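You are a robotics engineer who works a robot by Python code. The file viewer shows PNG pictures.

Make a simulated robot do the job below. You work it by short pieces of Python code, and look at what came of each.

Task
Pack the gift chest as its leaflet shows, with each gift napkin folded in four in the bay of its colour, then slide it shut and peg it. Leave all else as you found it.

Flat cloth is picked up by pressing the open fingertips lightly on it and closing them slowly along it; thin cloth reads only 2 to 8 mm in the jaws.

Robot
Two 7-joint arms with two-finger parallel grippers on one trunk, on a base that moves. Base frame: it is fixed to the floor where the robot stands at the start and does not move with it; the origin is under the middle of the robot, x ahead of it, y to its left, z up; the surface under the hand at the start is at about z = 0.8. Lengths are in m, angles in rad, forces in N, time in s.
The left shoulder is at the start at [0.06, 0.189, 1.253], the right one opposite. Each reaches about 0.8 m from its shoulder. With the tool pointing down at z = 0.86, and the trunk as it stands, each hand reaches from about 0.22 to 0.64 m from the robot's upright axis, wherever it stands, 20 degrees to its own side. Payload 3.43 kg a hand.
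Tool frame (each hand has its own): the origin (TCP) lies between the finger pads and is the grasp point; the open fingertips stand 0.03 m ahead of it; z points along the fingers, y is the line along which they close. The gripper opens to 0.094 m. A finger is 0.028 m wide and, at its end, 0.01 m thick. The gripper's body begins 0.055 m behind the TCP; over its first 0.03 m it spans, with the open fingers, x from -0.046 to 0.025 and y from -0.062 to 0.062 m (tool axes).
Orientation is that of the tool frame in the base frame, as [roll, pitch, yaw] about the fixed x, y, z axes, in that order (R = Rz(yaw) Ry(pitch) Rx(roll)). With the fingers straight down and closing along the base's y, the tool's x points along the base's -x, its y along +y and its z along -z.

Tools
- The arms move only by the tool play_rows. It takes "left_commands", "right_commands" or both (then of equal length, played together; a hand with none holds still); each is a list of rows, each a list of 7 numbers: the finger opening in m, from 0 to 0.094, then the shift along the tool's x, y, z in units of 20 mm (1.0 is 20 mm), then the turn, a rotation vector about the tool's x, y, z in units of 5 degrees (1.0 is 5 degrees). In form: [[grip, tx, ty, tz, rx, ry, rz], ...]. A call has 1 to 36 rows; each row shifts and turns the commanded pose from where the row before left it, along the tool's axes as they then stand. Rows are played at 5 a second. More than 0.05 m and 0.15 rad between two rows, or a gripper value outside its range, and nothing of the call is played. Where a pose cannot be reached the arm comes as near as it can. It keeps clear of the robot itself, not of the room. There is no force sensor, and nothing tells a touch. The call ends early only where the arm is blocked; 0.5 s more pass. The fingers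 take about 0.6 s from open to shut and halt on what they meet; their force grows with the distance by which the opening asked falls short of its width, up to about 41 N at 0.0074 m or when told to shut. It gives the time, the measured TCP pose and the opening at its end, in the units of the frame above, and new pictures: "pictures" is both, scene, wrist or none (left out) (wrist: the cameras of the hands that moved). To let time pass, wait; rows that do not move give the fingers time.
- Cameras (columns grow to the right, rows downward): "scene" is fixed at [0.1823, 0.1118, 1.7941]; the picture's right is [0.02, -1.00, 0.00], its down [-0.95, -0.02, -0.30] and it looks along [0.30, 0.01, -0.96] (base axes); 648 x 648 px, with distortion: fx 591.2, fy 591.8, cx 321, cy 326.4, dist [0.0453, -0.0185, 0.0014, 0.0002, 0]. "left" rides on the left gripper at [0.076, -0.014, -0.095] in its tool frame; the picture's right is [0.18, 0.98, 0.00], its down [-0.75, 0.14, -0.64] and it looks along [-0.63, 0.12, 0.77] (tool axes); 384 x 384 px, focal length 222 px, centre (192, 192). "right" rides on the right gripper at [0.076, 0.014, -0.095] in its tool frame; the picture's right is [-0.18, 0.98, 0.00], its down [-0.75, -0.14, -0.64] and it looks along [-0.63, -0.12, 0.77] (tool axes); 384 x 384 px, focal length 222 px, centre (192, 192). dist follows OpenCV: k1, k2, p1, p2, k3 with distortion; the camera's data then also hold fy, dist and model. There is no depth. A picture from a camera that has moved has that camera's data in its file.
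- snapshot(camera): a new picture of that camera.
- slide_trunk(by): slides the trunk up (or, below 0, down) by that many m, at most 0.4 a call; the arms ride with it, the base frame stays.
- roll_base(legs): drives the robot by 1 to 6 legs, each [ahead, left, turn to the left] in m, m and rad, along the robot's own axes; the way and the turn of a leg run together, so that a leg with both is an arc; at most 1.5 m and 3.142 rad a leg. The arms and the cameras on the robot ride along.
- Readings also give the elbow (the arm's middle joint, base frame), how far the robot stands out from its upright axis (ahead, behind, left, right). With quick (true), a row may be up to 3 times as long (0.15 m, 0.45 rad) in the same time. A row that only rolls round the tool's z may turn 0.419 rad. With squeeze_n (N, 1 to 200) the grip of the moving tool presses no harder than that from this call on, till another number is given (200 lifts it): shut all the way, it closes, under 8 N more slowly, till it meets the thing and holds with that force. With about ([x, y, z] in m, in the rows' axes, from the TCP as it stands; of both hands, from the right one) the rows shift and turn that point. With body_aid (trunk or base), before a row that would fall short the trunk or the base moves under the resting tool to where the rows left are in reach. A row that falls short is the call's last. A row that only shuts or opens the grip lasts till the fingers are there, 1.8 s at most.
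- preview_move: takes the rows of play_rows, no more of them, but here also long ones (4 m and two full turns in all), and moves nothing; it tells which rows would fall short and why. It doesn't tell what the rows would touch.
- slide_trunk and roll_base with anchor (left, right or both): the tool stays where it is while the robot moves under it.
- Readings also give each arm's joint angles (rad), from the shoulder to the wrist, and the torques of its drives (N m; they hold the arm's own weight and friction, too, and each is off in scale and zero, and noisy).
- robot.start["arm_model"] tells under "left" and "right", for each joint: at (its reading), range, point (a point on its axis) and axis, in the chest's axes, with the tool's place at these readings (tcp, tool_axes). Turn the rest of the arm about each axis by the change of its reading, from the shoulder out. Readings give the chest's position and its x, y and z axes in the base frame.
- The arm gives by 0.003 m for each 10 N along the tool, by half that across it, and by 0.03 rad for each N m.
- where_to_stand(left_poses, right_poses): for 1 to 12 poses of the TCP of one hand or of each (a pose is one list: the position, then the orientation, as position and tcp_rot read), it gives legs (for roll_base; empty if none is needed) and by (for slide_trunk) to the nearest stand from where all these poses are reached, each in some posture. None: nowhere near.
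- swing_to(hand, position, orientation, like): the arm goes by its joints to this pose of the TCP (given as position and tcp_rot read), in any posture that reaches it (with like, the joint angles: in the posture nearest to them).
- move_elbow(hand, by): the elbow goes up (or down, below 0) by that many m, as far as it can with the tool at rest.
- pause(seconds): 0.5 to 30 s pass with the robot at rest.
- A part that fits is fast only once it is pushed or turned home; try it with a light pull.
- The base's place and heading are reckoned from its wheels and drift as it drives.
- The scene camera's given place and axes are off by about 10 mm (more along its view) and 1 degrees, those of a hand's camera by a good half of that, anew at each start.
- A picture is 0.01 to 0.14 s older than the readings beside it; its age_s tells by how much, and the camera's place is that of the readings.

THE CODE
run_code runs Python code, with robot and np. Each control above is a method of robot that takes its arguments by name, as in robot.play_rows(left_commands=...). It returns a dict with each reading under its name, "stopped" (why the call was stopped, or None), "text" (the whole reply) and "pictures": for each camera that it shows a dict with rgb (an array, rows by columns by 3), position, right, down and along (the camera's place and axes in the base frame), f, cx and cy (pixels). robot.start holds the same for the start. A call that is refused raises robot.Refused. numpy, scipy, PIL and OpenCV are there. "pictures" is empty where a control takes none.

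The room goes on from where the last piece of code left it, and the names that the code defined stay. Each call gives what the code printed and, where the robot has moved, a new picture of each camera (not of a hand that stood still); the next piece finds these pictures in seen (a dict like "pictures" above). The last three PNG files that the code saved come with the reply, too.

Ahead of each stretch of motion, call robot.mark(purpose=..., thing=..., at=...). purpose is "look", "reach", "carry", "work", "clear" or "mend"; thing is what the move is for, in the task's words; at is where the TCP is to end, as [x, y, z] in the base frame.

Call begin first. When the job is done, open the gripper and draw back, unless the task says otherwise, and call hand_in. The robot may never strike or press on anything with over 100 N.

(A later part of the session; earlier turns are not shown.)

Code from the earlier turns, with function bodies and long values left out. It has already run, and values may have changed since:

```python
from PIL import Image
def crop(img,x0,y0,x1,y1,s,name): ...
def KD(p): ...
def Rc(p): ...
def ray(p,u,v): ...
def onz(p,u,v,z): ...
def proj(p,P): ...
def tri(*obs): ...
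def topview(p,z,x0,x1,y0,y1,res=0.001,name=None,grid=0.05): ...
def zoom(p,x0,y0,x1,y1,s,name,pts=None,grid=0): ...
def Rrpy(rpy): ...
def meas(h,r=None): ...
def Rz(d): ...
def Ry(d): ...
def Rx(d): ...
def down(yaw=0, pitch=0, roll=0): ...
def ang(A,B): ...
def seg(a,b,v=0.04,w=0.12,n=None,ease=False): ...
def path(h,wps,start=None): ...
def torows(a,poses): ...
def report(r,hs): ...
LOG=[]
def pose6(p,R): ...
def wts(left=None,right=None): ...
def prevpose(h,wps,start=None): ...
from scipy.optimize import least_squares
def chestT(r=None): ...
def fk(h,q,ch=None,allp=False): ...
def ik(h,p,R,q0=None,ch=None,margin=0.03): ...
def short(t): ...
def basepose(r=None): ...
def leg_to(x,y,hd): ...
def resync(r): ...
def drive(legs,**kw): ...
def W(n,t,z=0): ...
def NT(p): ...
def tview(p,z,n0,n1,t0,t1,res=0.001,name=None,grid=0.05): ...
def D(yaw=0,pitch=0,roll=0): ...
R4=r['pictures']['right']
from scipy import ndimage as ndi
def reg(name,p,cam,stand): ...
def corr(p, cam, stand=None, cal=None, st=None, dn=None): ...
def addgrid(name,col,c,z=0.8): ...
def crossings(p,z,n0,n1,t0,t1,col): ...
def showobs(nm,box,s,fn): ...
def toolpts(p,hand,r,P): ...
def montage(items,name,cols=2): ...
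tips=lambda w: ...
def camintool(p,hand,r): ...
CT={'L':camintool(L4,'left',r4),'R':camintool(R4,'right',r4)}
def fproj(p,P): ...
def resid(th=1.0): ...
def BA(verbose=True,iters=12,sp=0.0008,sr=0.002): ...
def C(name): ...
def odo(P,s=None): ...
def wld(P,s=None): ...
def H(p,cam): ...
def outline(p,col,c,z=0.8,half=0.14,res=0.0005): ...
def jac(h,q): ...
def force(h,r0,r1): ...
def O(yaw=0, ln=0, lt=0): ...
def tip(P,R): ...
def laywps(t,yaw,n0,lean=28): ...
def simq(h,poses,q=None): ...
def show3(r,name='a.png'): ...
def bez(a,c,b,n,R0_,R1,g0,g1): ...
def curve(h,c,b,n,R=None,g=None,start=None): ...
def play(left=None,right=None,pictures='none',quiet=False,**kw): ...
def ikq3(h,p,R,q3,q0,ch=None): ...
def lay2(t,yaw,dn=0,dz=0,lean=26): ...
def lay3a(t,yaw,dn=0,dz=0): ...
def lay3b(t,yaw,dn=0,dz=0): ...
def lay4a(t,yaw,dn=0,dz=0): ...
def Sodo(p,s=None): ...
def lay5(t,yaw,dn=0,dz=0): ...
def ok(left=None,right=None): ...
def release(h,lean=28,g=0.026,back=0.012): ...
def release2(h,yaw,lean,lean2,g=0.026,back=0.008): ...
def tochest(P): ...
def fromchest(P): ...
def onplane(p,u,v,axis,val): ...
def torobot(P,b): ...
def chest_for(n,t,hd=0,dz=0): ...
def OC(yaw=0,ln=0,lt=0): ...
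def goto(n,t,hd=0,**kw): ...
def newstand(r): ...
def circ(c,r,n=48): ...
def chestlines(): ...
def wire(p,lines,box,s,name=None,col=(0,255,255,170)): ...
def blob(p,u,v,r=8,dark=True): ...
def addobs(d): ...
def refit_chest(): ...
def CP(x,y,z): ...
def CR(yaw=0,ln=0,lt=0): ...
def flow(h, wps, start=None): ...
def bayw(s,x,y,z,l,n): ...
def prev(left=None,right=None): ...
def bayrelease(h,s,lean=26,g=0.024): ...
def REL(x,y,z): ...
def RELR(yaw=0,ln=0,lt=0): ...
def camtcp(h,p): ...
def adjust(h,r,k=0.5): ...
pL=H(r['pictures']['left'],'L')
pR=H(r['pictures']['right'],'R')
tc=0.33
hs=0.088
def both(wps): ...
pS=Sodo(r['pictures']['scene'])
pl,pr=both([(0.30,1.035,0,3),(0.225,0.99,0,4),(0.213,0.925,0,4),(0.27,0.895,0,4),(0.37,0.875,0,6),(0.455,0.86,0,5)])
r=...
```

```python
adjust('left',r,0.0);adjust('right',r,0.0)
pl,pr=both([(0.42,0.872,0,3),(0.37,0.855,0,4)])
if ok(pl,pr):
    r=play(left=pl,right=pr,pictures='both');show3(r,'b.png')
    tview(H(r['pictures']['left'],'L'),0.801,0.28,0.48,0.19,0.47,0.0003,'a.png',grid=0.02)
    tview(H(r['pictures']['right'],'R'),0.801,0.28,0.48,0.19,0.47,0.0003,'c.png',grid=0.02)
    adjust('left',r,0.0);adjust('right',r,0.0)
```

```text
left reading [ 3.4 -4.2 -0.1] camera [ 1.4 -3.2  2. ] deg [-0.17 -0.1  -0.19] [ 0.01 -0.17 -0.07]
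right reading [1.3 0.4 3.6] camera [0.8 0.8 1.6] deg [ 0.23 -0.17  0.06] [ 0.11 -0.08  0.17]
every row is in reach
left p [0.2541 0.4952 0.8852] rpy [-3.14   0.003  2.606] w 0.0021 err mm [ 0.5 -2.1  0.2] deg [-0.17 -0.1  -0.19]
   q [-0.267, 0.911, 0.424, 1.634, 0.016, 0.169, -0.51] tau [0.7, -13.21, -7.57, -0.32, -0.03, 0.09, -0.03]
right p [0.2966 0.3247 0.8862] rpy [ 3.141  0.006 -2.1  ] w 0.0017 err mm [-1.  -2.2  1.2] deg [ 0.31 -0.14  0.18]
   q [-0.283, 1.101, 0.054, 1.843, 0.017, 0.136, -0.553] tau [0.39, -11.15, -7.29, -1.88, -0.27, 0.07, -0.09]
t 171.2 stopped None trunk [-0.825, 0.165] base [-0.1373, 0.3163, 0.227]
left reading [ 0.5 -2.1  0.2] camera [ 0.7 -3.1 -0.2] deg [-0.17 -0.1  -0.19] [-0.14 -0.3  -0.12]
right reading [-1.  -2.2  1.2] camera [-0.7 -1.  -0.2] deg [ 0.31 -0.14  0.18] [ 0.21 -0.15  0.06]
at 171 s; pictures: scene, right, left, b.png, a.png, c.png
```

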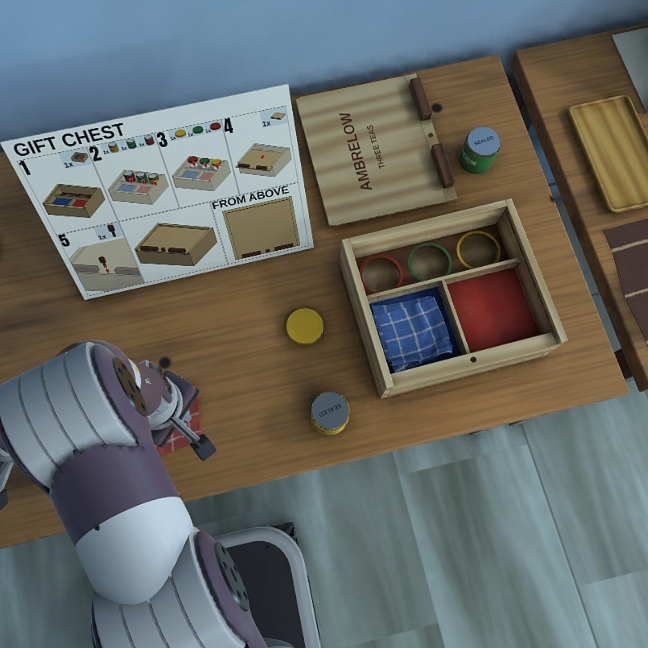

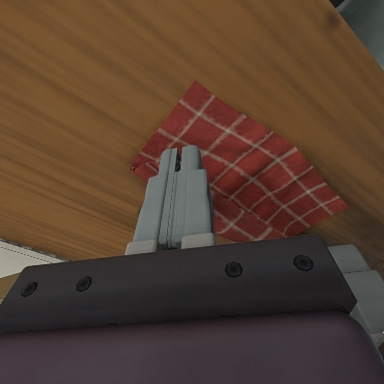

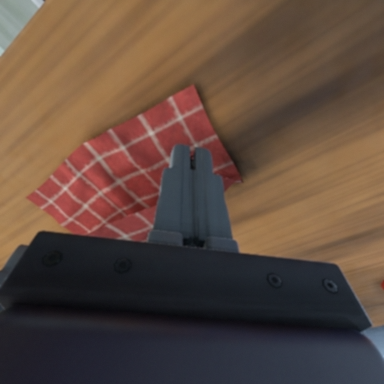

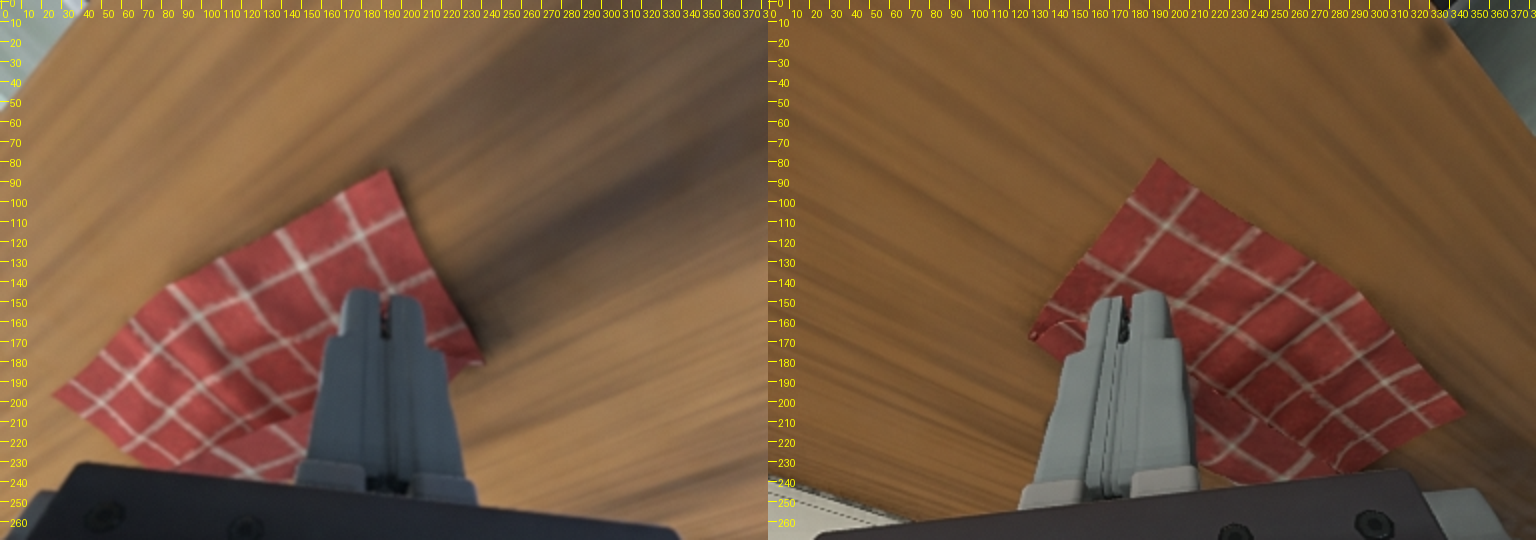

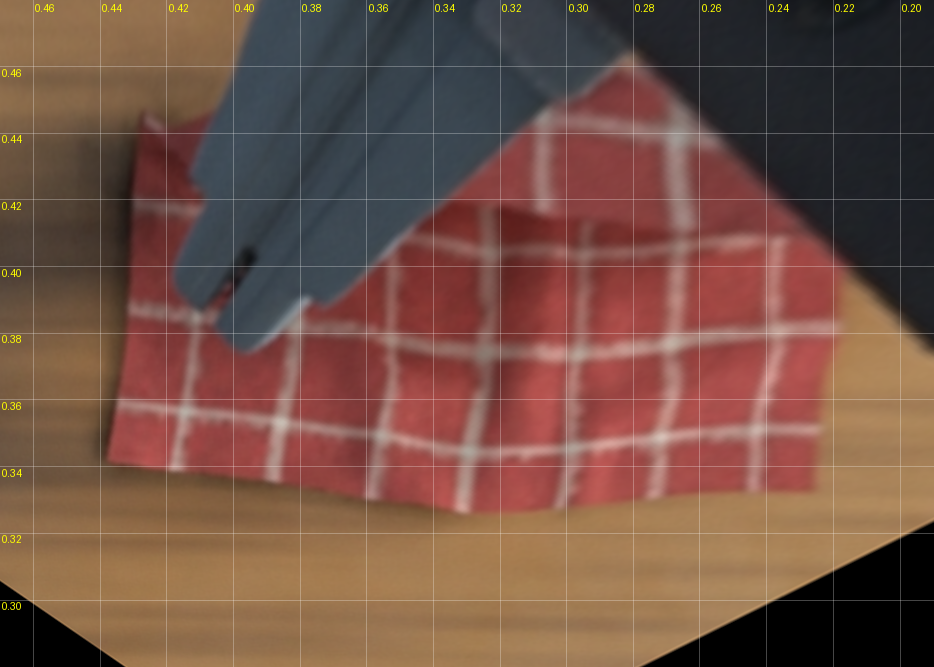

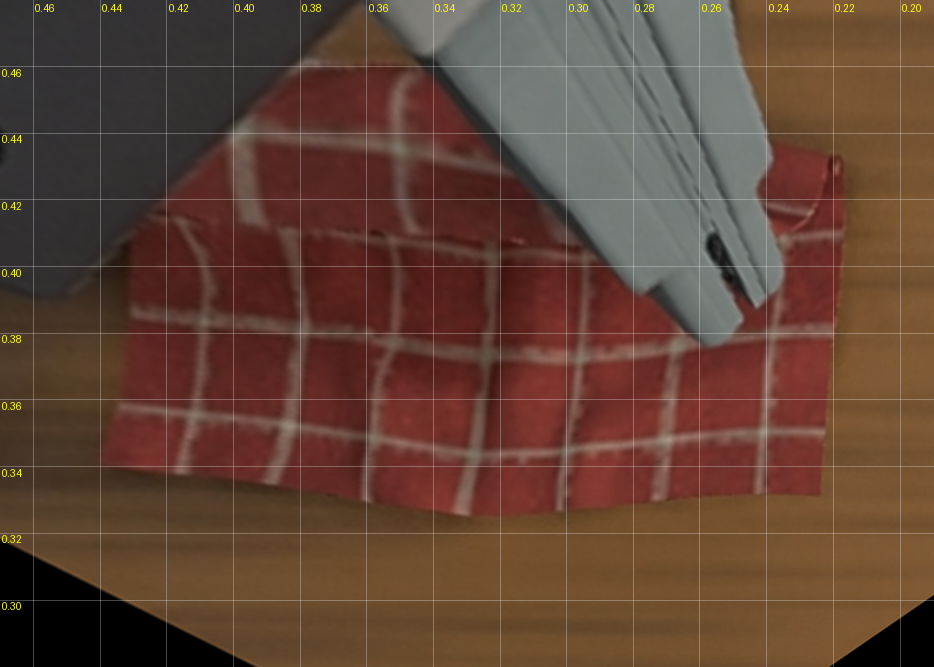

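```python
adjust('left',r,0.5);adjust('right',r,0.5)
pl=flow('left',[(W(0.352,0.417,0.855),None,None,3),(W(0.347,0.417,0.838),None,None,2)])
pr=flow('right',[(W(0.346,0.244,0.855),None,None,3),(W(0.340,0.244,0.838),None,None,2)])
ra=play(left=pl,right=pr,quiet=True)
r=play(left=path('left',[dict(p=W(0.347,0.417,0.8312),n=2)]),right=path('right',[dict(p=W(0.340,0.244,0.8312),n=2)]),pictures='wrist')
print(force('left',ra,r),force('right',ra,r));show3(r,'b.png')
```

```text
left reading [ 0.5 -2.1  0.2] camera [ 0.7 -3.1 -0.2] deg [-0.17 -0.1  -0.19] [-0.14 -0.3  -0.12]
right reading [-1.  -2.2  1.2] camera [-0.7 -1.  -0.2] deg [ 0.31 -0.14  0.18] [ 0.21 -0.15  0.06]
left p [0.234  0.4897 0.8312] rpy [3.141 0.003 2.606] w 0.0023 err mm [ 2.5 -0.9  0. ] deg [ 0.02 -0.07 -0.11]
   q [-0.283, 1.04, 0.475, 1.566, 0.026, 0.054, -0.503] tau [0.29, -12.15, -6.68, 0.39, -0.05, 0.1, 0.01]
right p [0.2679 0.3215 0.8327] rpy [-3.141  0.005 -2.102] w 0.0017 err mm [-0.2  0.1  1.5] deg [ 0.1 -0.1  0. ]
   q [-0.314, 1.222, 0.119, 1.798, -0.009, -0.003, -0.494] tau [-0.15, -10.67, -6.67, -1.37, -0.14, 0.01, -0.09]
t 173.5 stopped None trunk [-0.823, 0.167] base [-0.1373, 0.3162, 0.227]
[ 0.557  -0.6873  0.5457] [-0.4684  0.2471  1.598 ]
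at 174 s; pictures: scene, right, left, b.png
```

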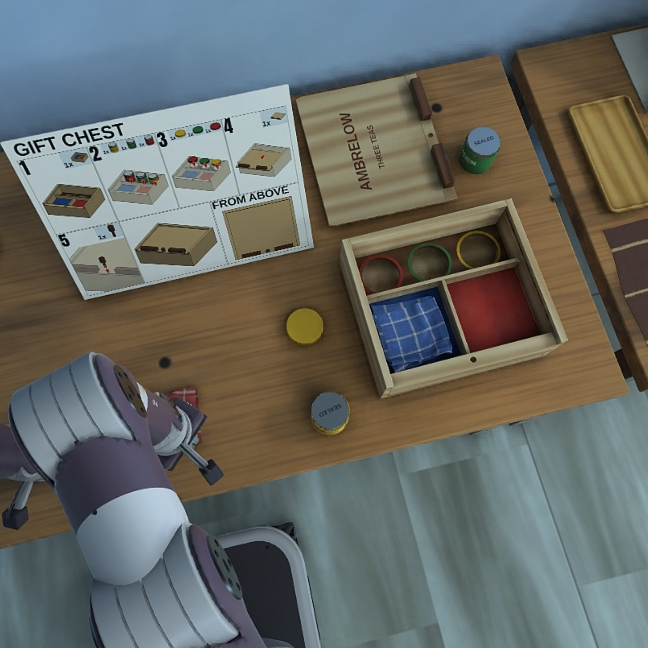

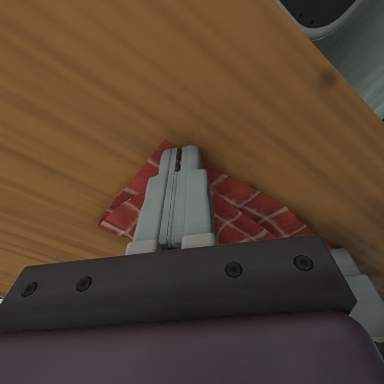

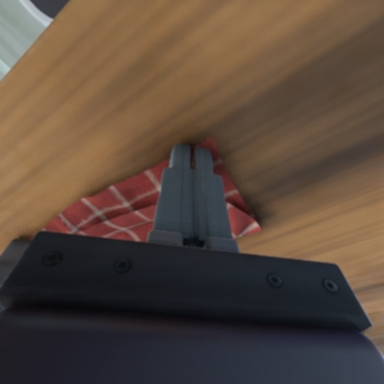

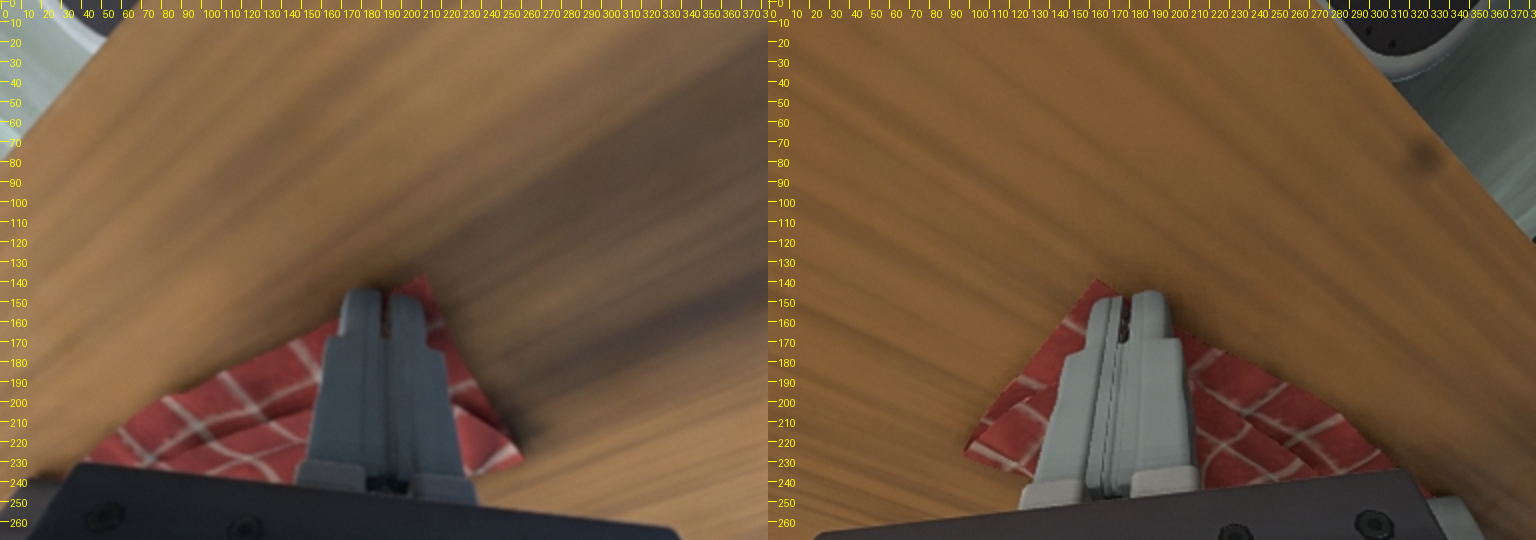

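```python
pl=path('left',[dict(p=W(0.346,0.417,0.8304),n=1),dict(p=W(0.345,0.425,0.8304),g=0.036,n=6),dict(p=W(0.343,0.428,0.86),n=2),dict(p=W(0.35,0.47,0.95),R=O(-45),g=0.05,n=4)])
pr=path('right',[dict(p=W(0.339,0.244,0.8308),n=1),dict(p=W(0.338,0.236,0.8308),g=0.036,n=6),dict(p=W(0.336,0.233,0.86),n=2),dict(p=W(0.35,0.25,0.95),R=O(20),g=0.05,n=4)])
robot.mark(purpose='clear',thing='red gift napkin',at=list(pr[-1][0]))
r=play(left=pl,right=pr,pictures='both');show3(r,'b.png')
tview(H(r['pictures']['left'],'L'),0.803,0.28,0.48,0.19,0.47,0.0003,'a.png',grid=0.02)
tview(H(r['pictures']['right'],'R'),0.803,0.28,0.48,0.19,0.47,0.0003,'c.png',grid=0.02);
```

```text
left p [0.2233 0.5415 0.9513] rpy [3.141 0.002 2.604] w 0.0501 err mm [ 2.1 -1.2  1.3] deg [-0.03 -0.12 -0.3 ]
   q [-0.136, 0.651, 0.457, 1.848, 0.0, 0.18, -0.627] tau [-0.3, -11.78, -7.79, -0.73, 0.07, -0.18, -0.06]
right p [0.2744 0.3308 0.9492] rpy [-3.135 -0.004 -2.538] w 0.0498 err mm [-1.9  1.1 -0.8] deg [-0.44 -0.03  0.08]
   q [-0.332, 0.873, 0.103, 1.97, -0.038, 0.197, -0.01] tau [-1.07, -10.74, -7.98, -3.1, -0.14, -0.1, -0.08]
t 177.3 stopped None trunk [-0.823, 0.167] base [-0.1373, 0.3163, 0.227]
at 177 s; pictures: scene, right, left, b.png, a.png, c.png
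```

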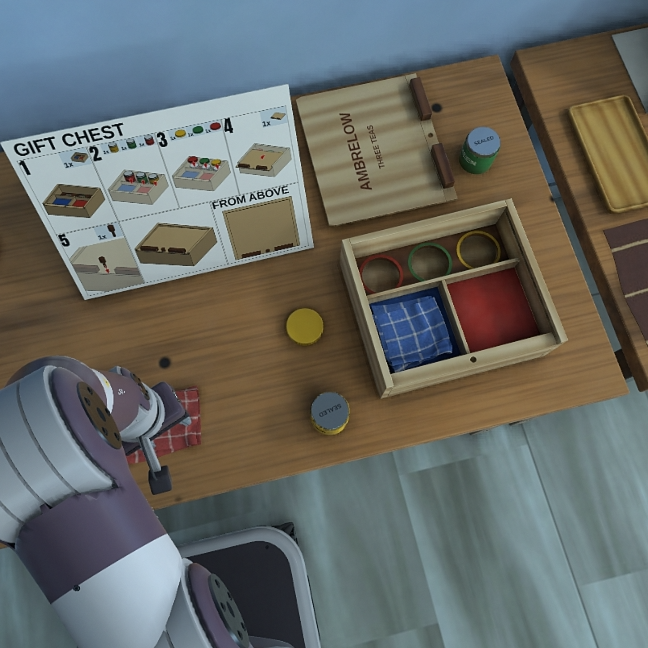

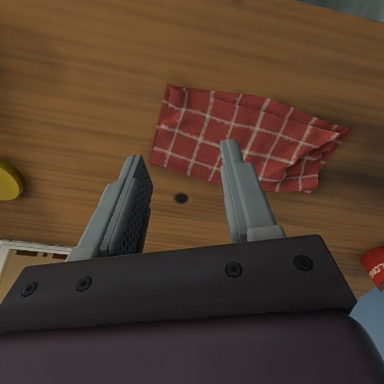

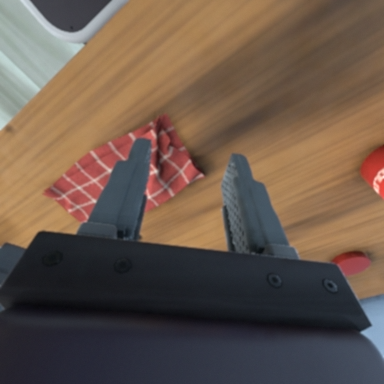

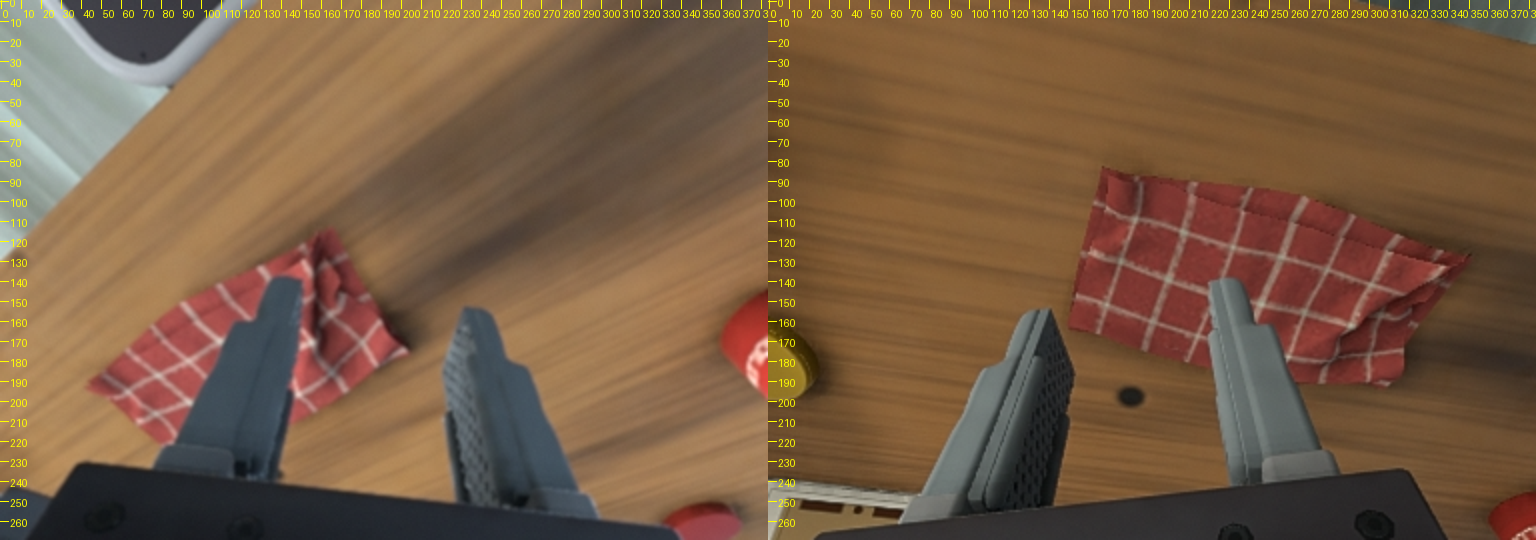

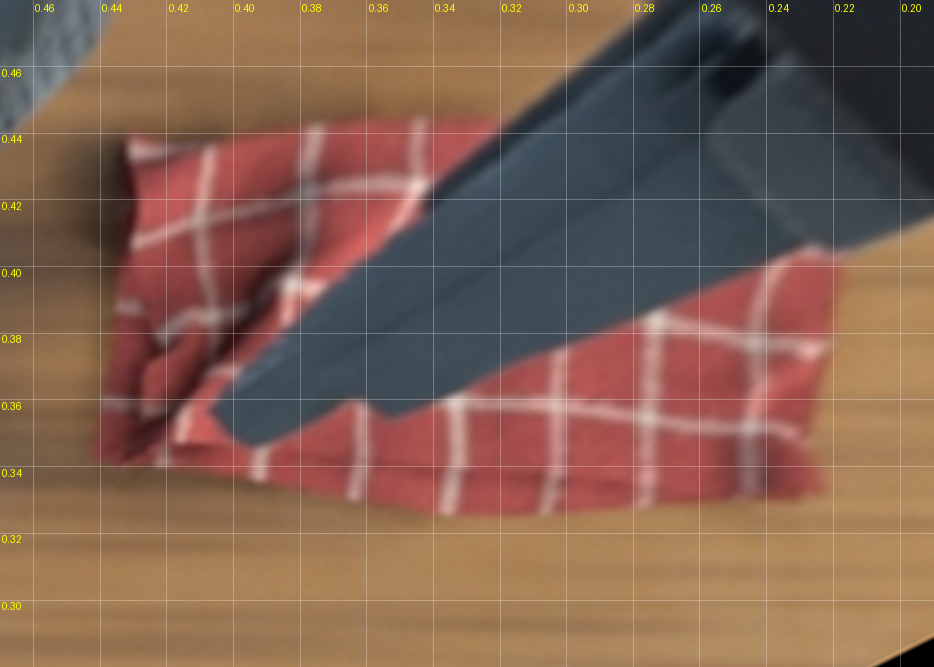

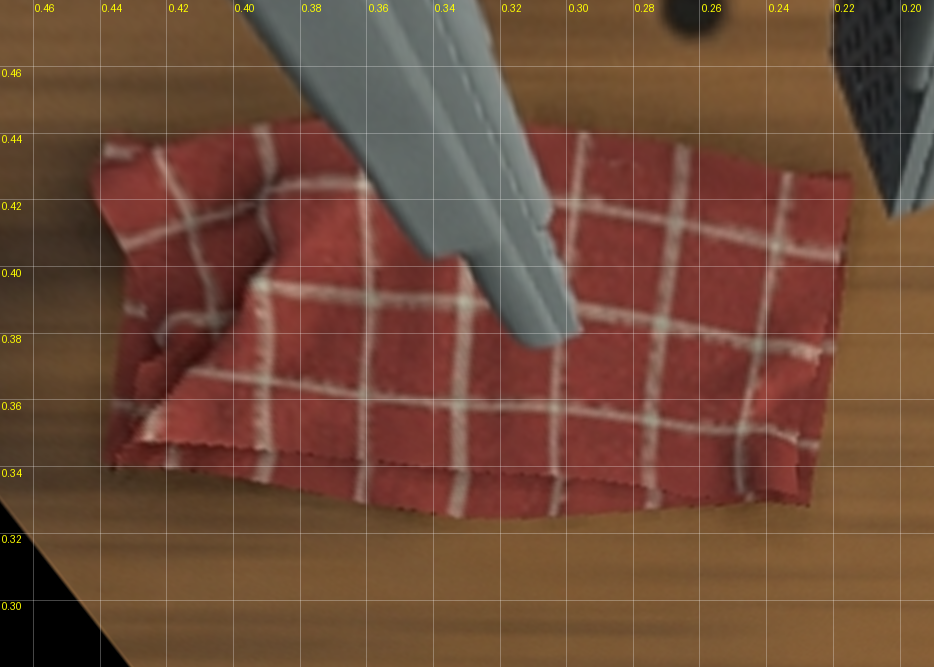

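```python
adjust('right',r,0.5)
cR=(0.387,0.329)
robot.mark(purpose='reach',thing='red gift napkin (second fold)',at=list(W(*cR,0.83)))
pr=flow('right',[(W(0.38,0.315,0.90),O(0),0.05,4),(W(*cR,0.86),O(-4),None,3),(W(*cR,0.839),None,None,3)])
pl=flow('left',[(W(0.33,0.56,1.03),O(0),0.06,7)])
if ok(pl,pr):
    ra=play(left=pl,right=pr,pictures='wrist');adjust('right',ra,0.5)
    r=play(right=path('right',[dict(p=W(*cR,0.8295),n=3)]),pictures='wrist');print(force('right',ra,r));show3(r,'b.png')
    tview(H(r['pictures']['right'],'R'),0.803,0.30,0.48,0.19,0.47,0.0003,'c.png',grid=0.02);
```

```text
right reading [-1.9  1.1 -0.8] camera [-2.6  2.1 -1.4] deg [-0.44 -0.03  0.08] [-0.48  0.07 -0.  ]
every row is in reach
left p [0.1806 0.6276 1.0299] rpy [-3.141 -0.008 -2.886] w 0.0602 err mm [ 1.3  2.8 -0.1] deg [-0.15  0.44  0.14]
   q [0.145, 0.398, 0.407, 2.016, -0.003, 0.323, -0.11] tau [-0.69, -9.76, -7.93, -1.51, 0.02, -0.1, -0.03]
right p [0.2927 0.4165 0.8404] rpy [ 3.139  0.    -2.956] w 0.0498 err mm [0.4 1.1 1.4] deg [0.15 0.03 0.13]
   q [-0.475, 1.285, 0.07, 1.508, 0.007, 0.278, 0.506] tau [-1.21, -12.14, -9.16, -3.55, -0.17, -0.08, -0.03]
t 180.3 stopped None trunk [-0.823, 0.167] base [-0.1373, 0.3163, 0.227]
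right reading [0.4 1.1 1.4] camera [0.2 1.1 0.1] deg [0.15 0.03 0.13] [ 0.1   0.19 -0.06]
right p [0.2931 0.4148 0.8316] rpy [ 3.139  0.    -2.956] w 0.0498 err mm [ 0.8 -0.6  2.1] deg [ 0.08 -0.03  0.12]
   q [-0.471, 1.307, 0.072, 1.489, 0.005, 0.271, 0.506] tau [-0.8, -10.42, -7.75, -3.18, -0.23, -0.16, -0.03]
t 181.1 stopped None trunk [-0.823, 0.167] base [-0.1373, 0.3163, 0.227]
[-0.7119  0.7719  4.7883]
at 181 s; pictures: scene, right, left, b.png, c.png
```

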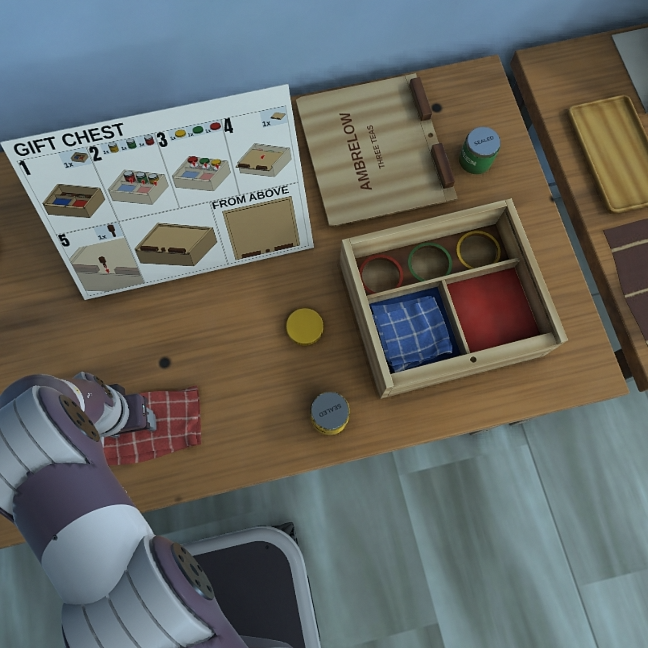

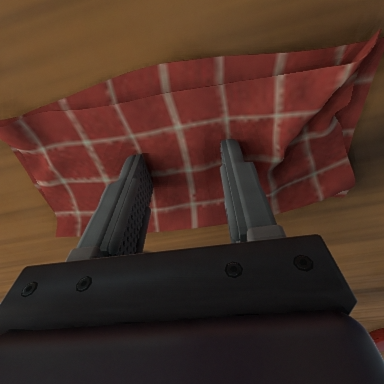

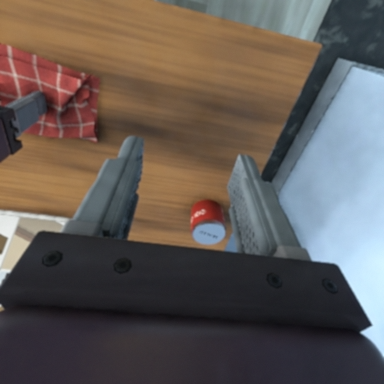

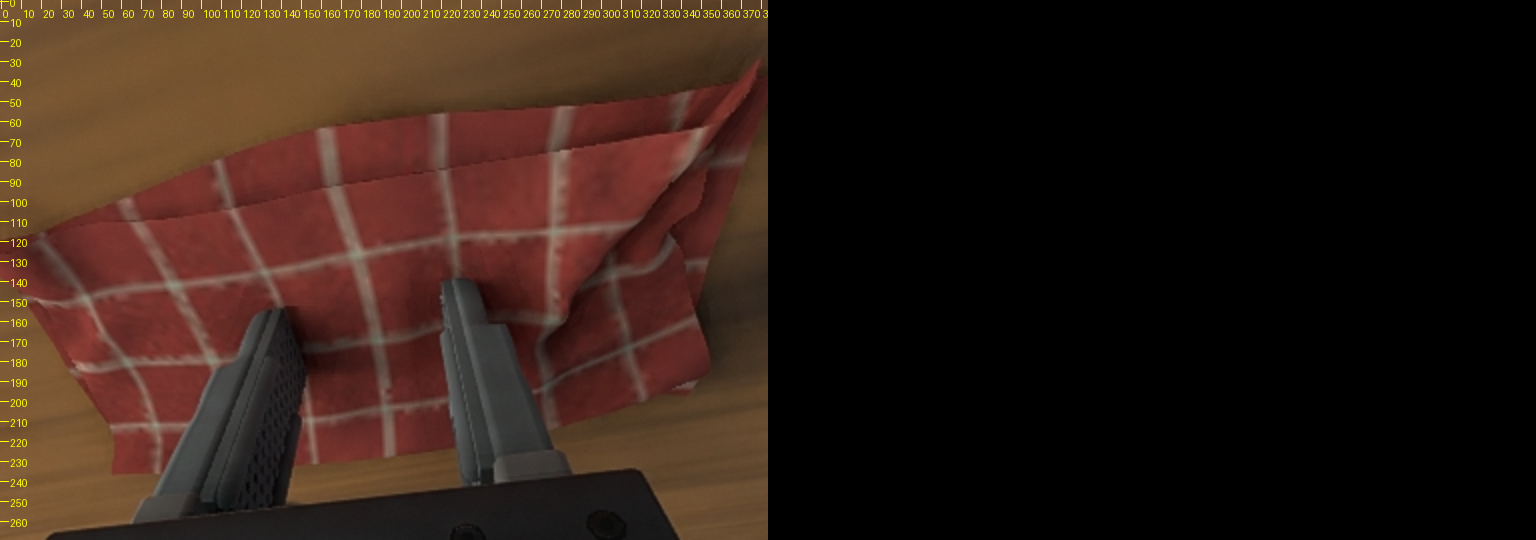

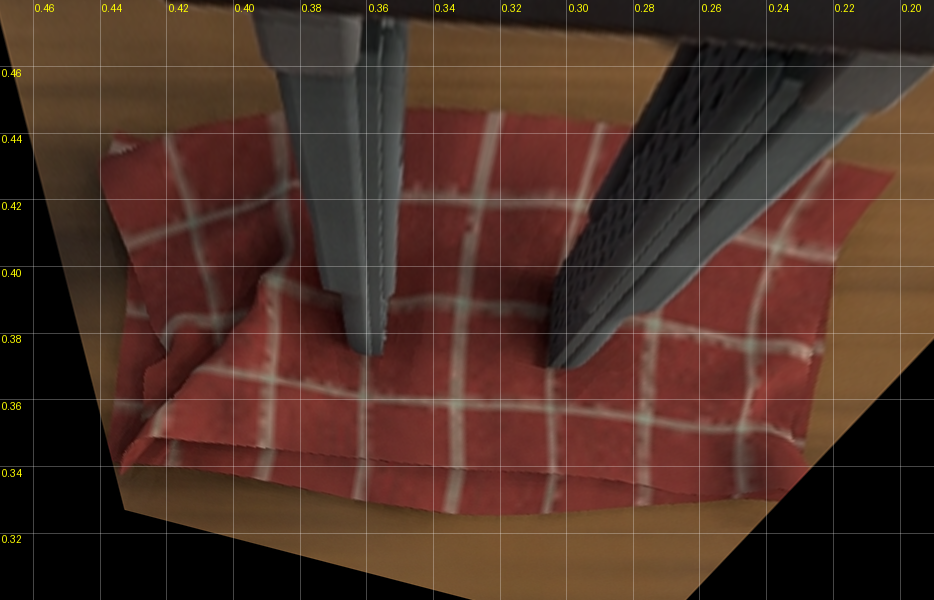

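```python
robot.mark(purpose='work',thing='red gift napkin (second fold)',at=list(W(*cR,0.829)))
r=play(right=path('right',[dict(p=W(*cR,0.829),n=1),dict(g=0.0,n=11),dict(n=1)]),pictures='wrist');print(force('right',ra,r))
zoom(r['pictures']['right'],0,20,384,260,3.5,'a.png')
```

```text
right p [0.2929 0.4146 0.8318] rpy [ 3.14   0.005 -2.956] w 0.0026 err mm [ 0.6 -0.8  2.8] deg [ 0.08 -0.32  0.12]
   q [-0.473, 1.307, 0.073, 1.485, -0.012, 0.271, 0.522] tau [-1.26, -9.77, -6.99, -2.7, -0.11, -0.13, -0.03]
t 184.9 stopped None trunk [-0.823, 0.167] base [-0.1373, 0.3162, 0.227]
[ 0.219  -0.2564  6.3868]
at 185 s; pictures: scene, right, a.png
```

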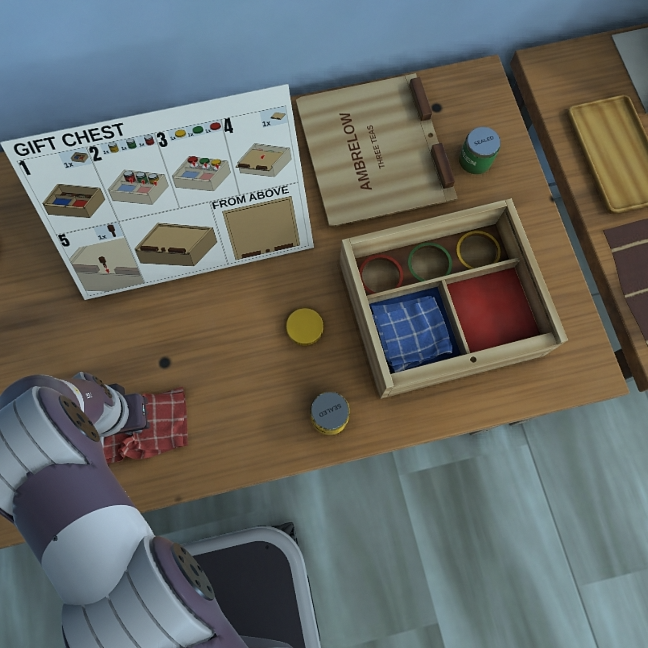

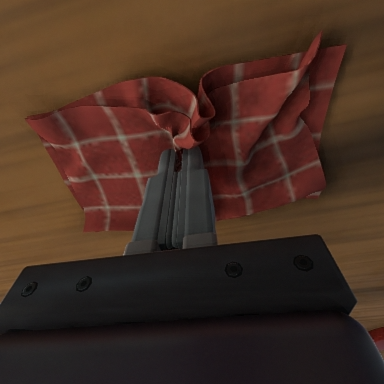

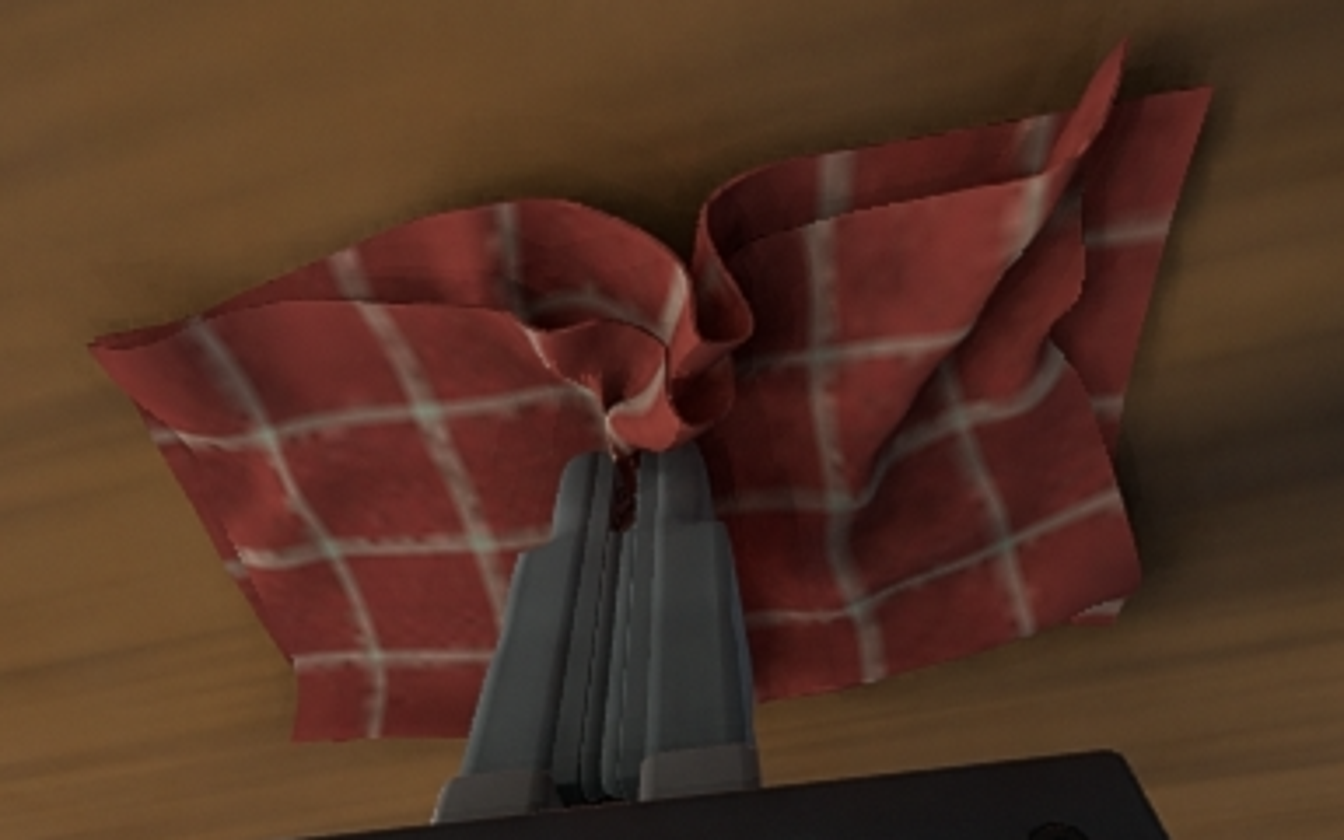

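```python
adjust('left',ra,0.5)
robot.mark(purpose='carry',thing='red gift napkin',at=list(W(0.36,0.16,1.06)))
pr=flow('right',[(W(0.387,0.329,0.88),None,None,4),(W(0.385,0.325,0.96),None,None,5),(W(0.35,0.20,1.06),O(0),None,8)])
pl=flow('left',[(None,None,None,5),(W(0.49,0.63,0.97),O(0,10),0.085,12)])
if ok(pl,pr):
    r=play(left=pl,right=pr,pictures='both');adjust('left',r,0.5)
    L10=r['pictures']['left'];reg('L10',L10,'L',3)
    montage([(r['pictures']['left'],(90,20,290,260),3,None),(r['pictures']['right'],(90,20,290,260),3,None),(r['pictures']['scene'],(140,340,290,520),4,None)],'a.png',cols=3)
```

```text
left reading [ 1.3  2.8 -0.1] camera [-0.6  1.9  0.6] deg [-0.15  0.44  0.14] [0.01 0.49 0.26]
every row is in reach
left p [0.3205 0.7346 0.9726] rpy [-3.139  0.171 -2.893] w 0.0854 err mm [3.8 2.  2.6] deg [-0.19  0.16 -0.28]
   q [0.265, 0.867, 0.288, 1.424, 0.106, 0.396, -0.333] tau [-0.51, -14.94, -9.67, -2.58, 0.07, -0.33, -0.04]
right p [0.2904 0.279  1.0601] rpy [-3.138  0.001 -2.889] w 0.0025 err mm [ 1.6 -2.3  0.1] deg [-0.18 -0.11 -0.03]
   q [-0.175, 0.538, 0.086, 2.08, -0.009, 0.435, 0.154] tau [-1.26, -8.95, -8.24, -4.65, -0.26, -0.16, -0.01]
t 188.9 stopped None trunk [-0.823, 0.167] base [-0.1373, 0.3163, 0.227]
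left reading [3.8 2.  2.6] camera [1.4 0.5 3. ] deg [-0.19  0.16 -0.28] [-0.01  0.06 -0.08]
at 189 s; pictures: scene, right, left, a.png
```

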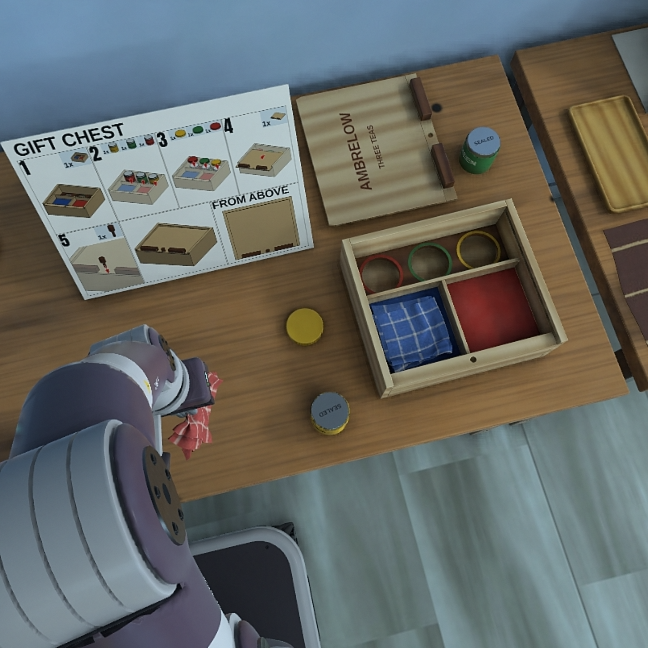

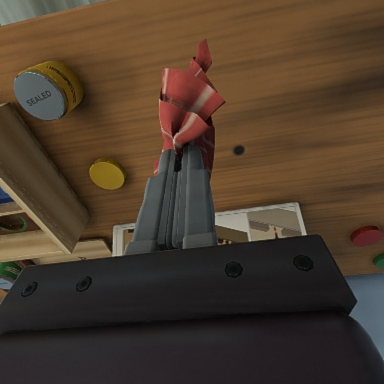

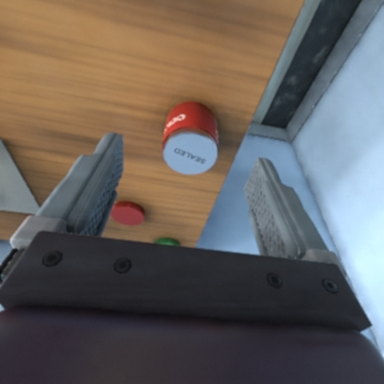

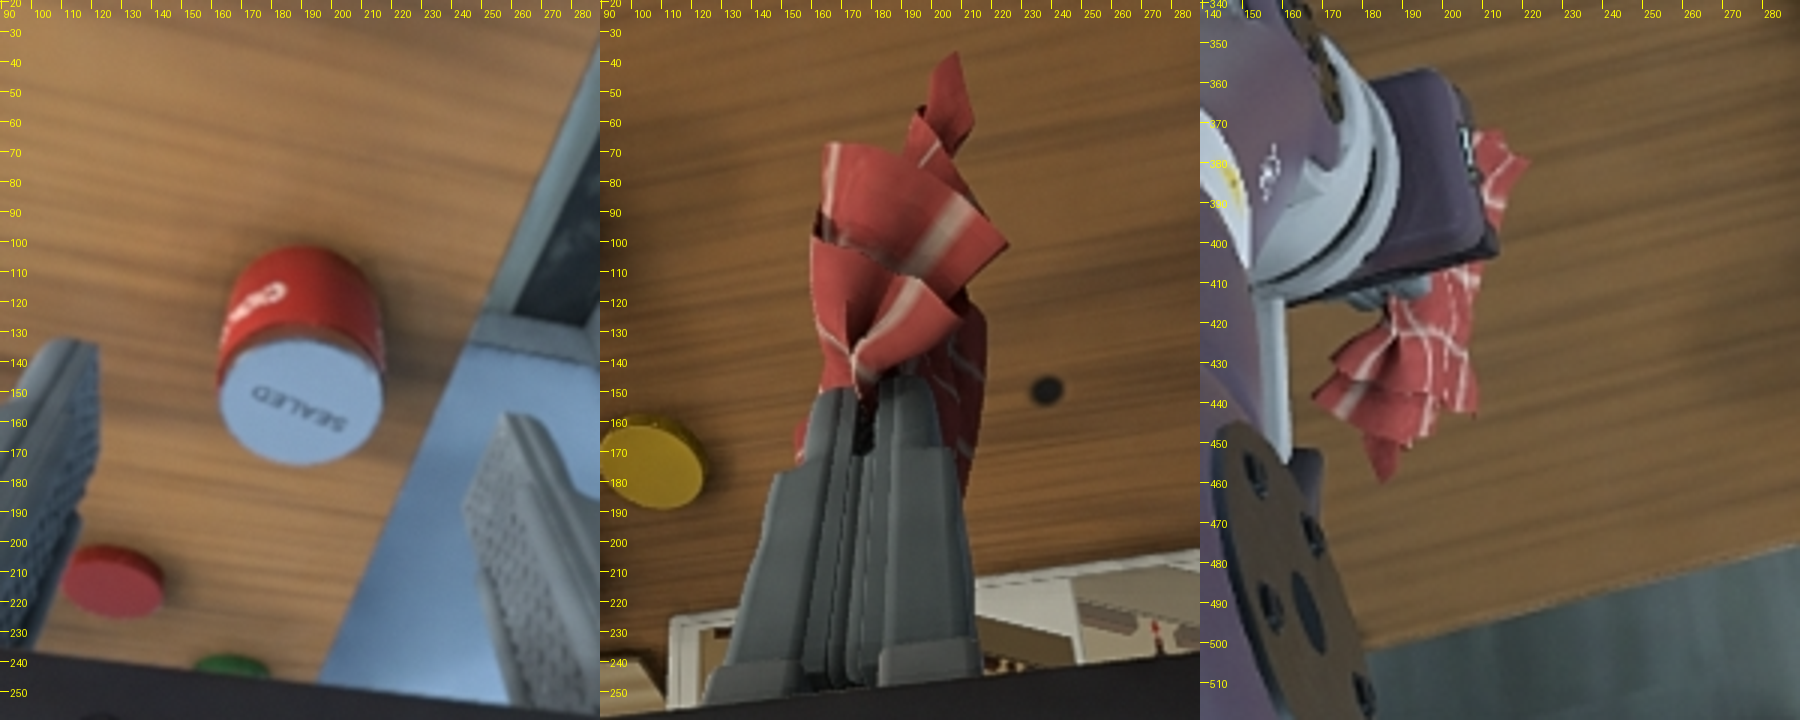

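```python
def edgefit(model,x0,prior=None,iters=(3.0,2.0,1.5,1.5),verbose=True,mincon=8):
    # model(x) -> list of (picture, Nx3 polyline); pulls the lines onto colour edges
    x=np.array(x0,float);cache={}
    for rad in iters:
        T=[]
        for p,P in model(x):
            uv=fproj(p,P);t=np.gradient(uv,axis=0);t/=np.linalg.norm(t,axis=1,keepdims=True)+1e-9;nr=np.c_[-t[:,1],t[:,0]]
            if id(p['rgb']) not in cache: cache[id(p['rgb'])]=ndi.gaussian_filter(p['rgb'].astype(float),(0.6,0.6,0))
            img=cache[id(p['rgb'])];s=np.arange(-rad-.5,rad+.51,0.1)
            Q=uv[:,None,:]+s[None,:,None]*nr[:,None,:]
            v=np.stack([ndi.map_coordinates(img[...,c],[Q[...,1],Q[...,0]],order=3,mode='nearest') for c in range(3)],-1)
            g=np.linalg.norm(v[:,10:]-v[:,:-10],axis=2);k=g.argmax(1);good=(k>0)&(k<g.shape[1]-1)&(g.max(1)>mincon)&(uv.min(1)>2)&(uv.max(1)<img.shape[0]-3)
            T.append((uv+s[5:-5][k][:,None]*nr,nr,good))
        def f(y):
            e=[(((fproj(p,P)-tg)*nr).sum(1))[g]/0.4 for (p,P),(tg,nr,g) in zip(model(y),T)]
            if prior is not None: e.append(prior(y))
            return np.concatenate(e)
        s_=least_squares(f,x,loss='soft_l1',x_scale=0.001);x=s_.x
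    if verbose: print('x',x,'rms px',round(float(np.median(np.abs(s_.fun))*0.4*1.48),2),'n',len(s_.fun),'sd mm',np.round(np.sqrt(np.diag(np.linalg.pinv(s_.jac.T@s_.jac)))*1000,2))
    return x
def arc(p,c,r,a0,a1,n=24):
    d=np.array(p['position'])[:2]-np.array(c)[:2];a=np.arctan2(d[1],d[0])+np.radians(np.linspace(a0,a1,n))
    return np.c_[c[0]+r*np.cos(a),c[1]+r*np.sin(a),np.full(n,c[2])]
c1=[x for x in LOG if abs(x['clock']-46.7)<0.2][0]['pictures'];c2=[x for x in LOG if abs(x['clock']-52.2)<0.2][0]['pictures'];c3=[x for x in LOG if abs(x['clock']-66.4)<0.2][0]['pictures']
views=[corr(c1['left'],'L',1),corr(c2['left'],'L',1),C('L3')]
ZTAB=0.7988
def tinlines(p,c,d):
    rb,rt,zs,zt=d
    return [(p,arc(p,(c[0],c[1],zt),rt,-170,170,40)),(p,arc(p,(c[0],c[1],ZTAB),rb,-60,60)),(p,arc(p,(c[0],c[1],zs),rb,-55,55))]
c0=tri((views[0],357,162),(views[1],257,122),(views[2],189.5,128))[0];print(NT(c0))
xt=edgefit(lambda x:sum([tinlines(p,x[:2],x[2:]) for p in views],[]),[c0[0],c0[1],0.030,0.028,c0[2]-0.012,c0[2]],iters=(5,3,2,1.5))
ims=[wire(p,[l for _,l in tinlines(p,xt[:2],xt[2:])],b,6) for p,b in zip(views,[(280,95,384,200),(195,65,299,170),(140,65,244,170)])]
def hstack(ims,name):
    M=Image.new('RGB',(sum(i.width for i in ims),max(i.height for i in ims)));x=0
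    for i in ims: M.paste(i,(x,0));x+=i.width
    M.save(name)
hstack(ims,'a.png')
# finger profile on the plane x=+0.014 (tool), right hand at 0.0596
q=corr(CT['R'],'R',None)
for uv in[(228.2,138.5),(243,138),(252.5,159.5),(262,160),(276,190),(283,225),(262,226),(296,225),(302,236)]:
    o,d=ray(q,*uv);P=o+d*(0.0138-o[0])/d[0];print(uv,'thick',round(P[1]-0.0298,4),'from tip',round(0.03-P[2],4))
zoom(R4,215,125,315,245,7,'b.png',grid=10)
```

```text
[0.537  0.657  0.8624]
x [0.3605 0.7679 0.0285 0.0295 0.8353 0.8633] rms px 0.62 n 186 sd mm [0.44 0.1  0.39 0.09 0.36 0.34]
(228.2, 138.5) thick 0.0009 from tip -0.0004
(243, 138) thick 0.0095 from tip 0.0021
(252.5, 159.5) thick 0.0101 from tip 0.0269
(262, 160) thick 0.0145 from tip 0.0287
(276, 190) thick 0.0147 from tip 0.0528
(283, 225) thick 0.0118 from tip 0.072
(262, 226) thick 0.0046 from tip 0.0714
(296, 225) thick 0.0161 from tip 0.0727
(302, 236) thick 0.0163 from tip 0.0777
at 189 s; pictures: a.png, b.png
```

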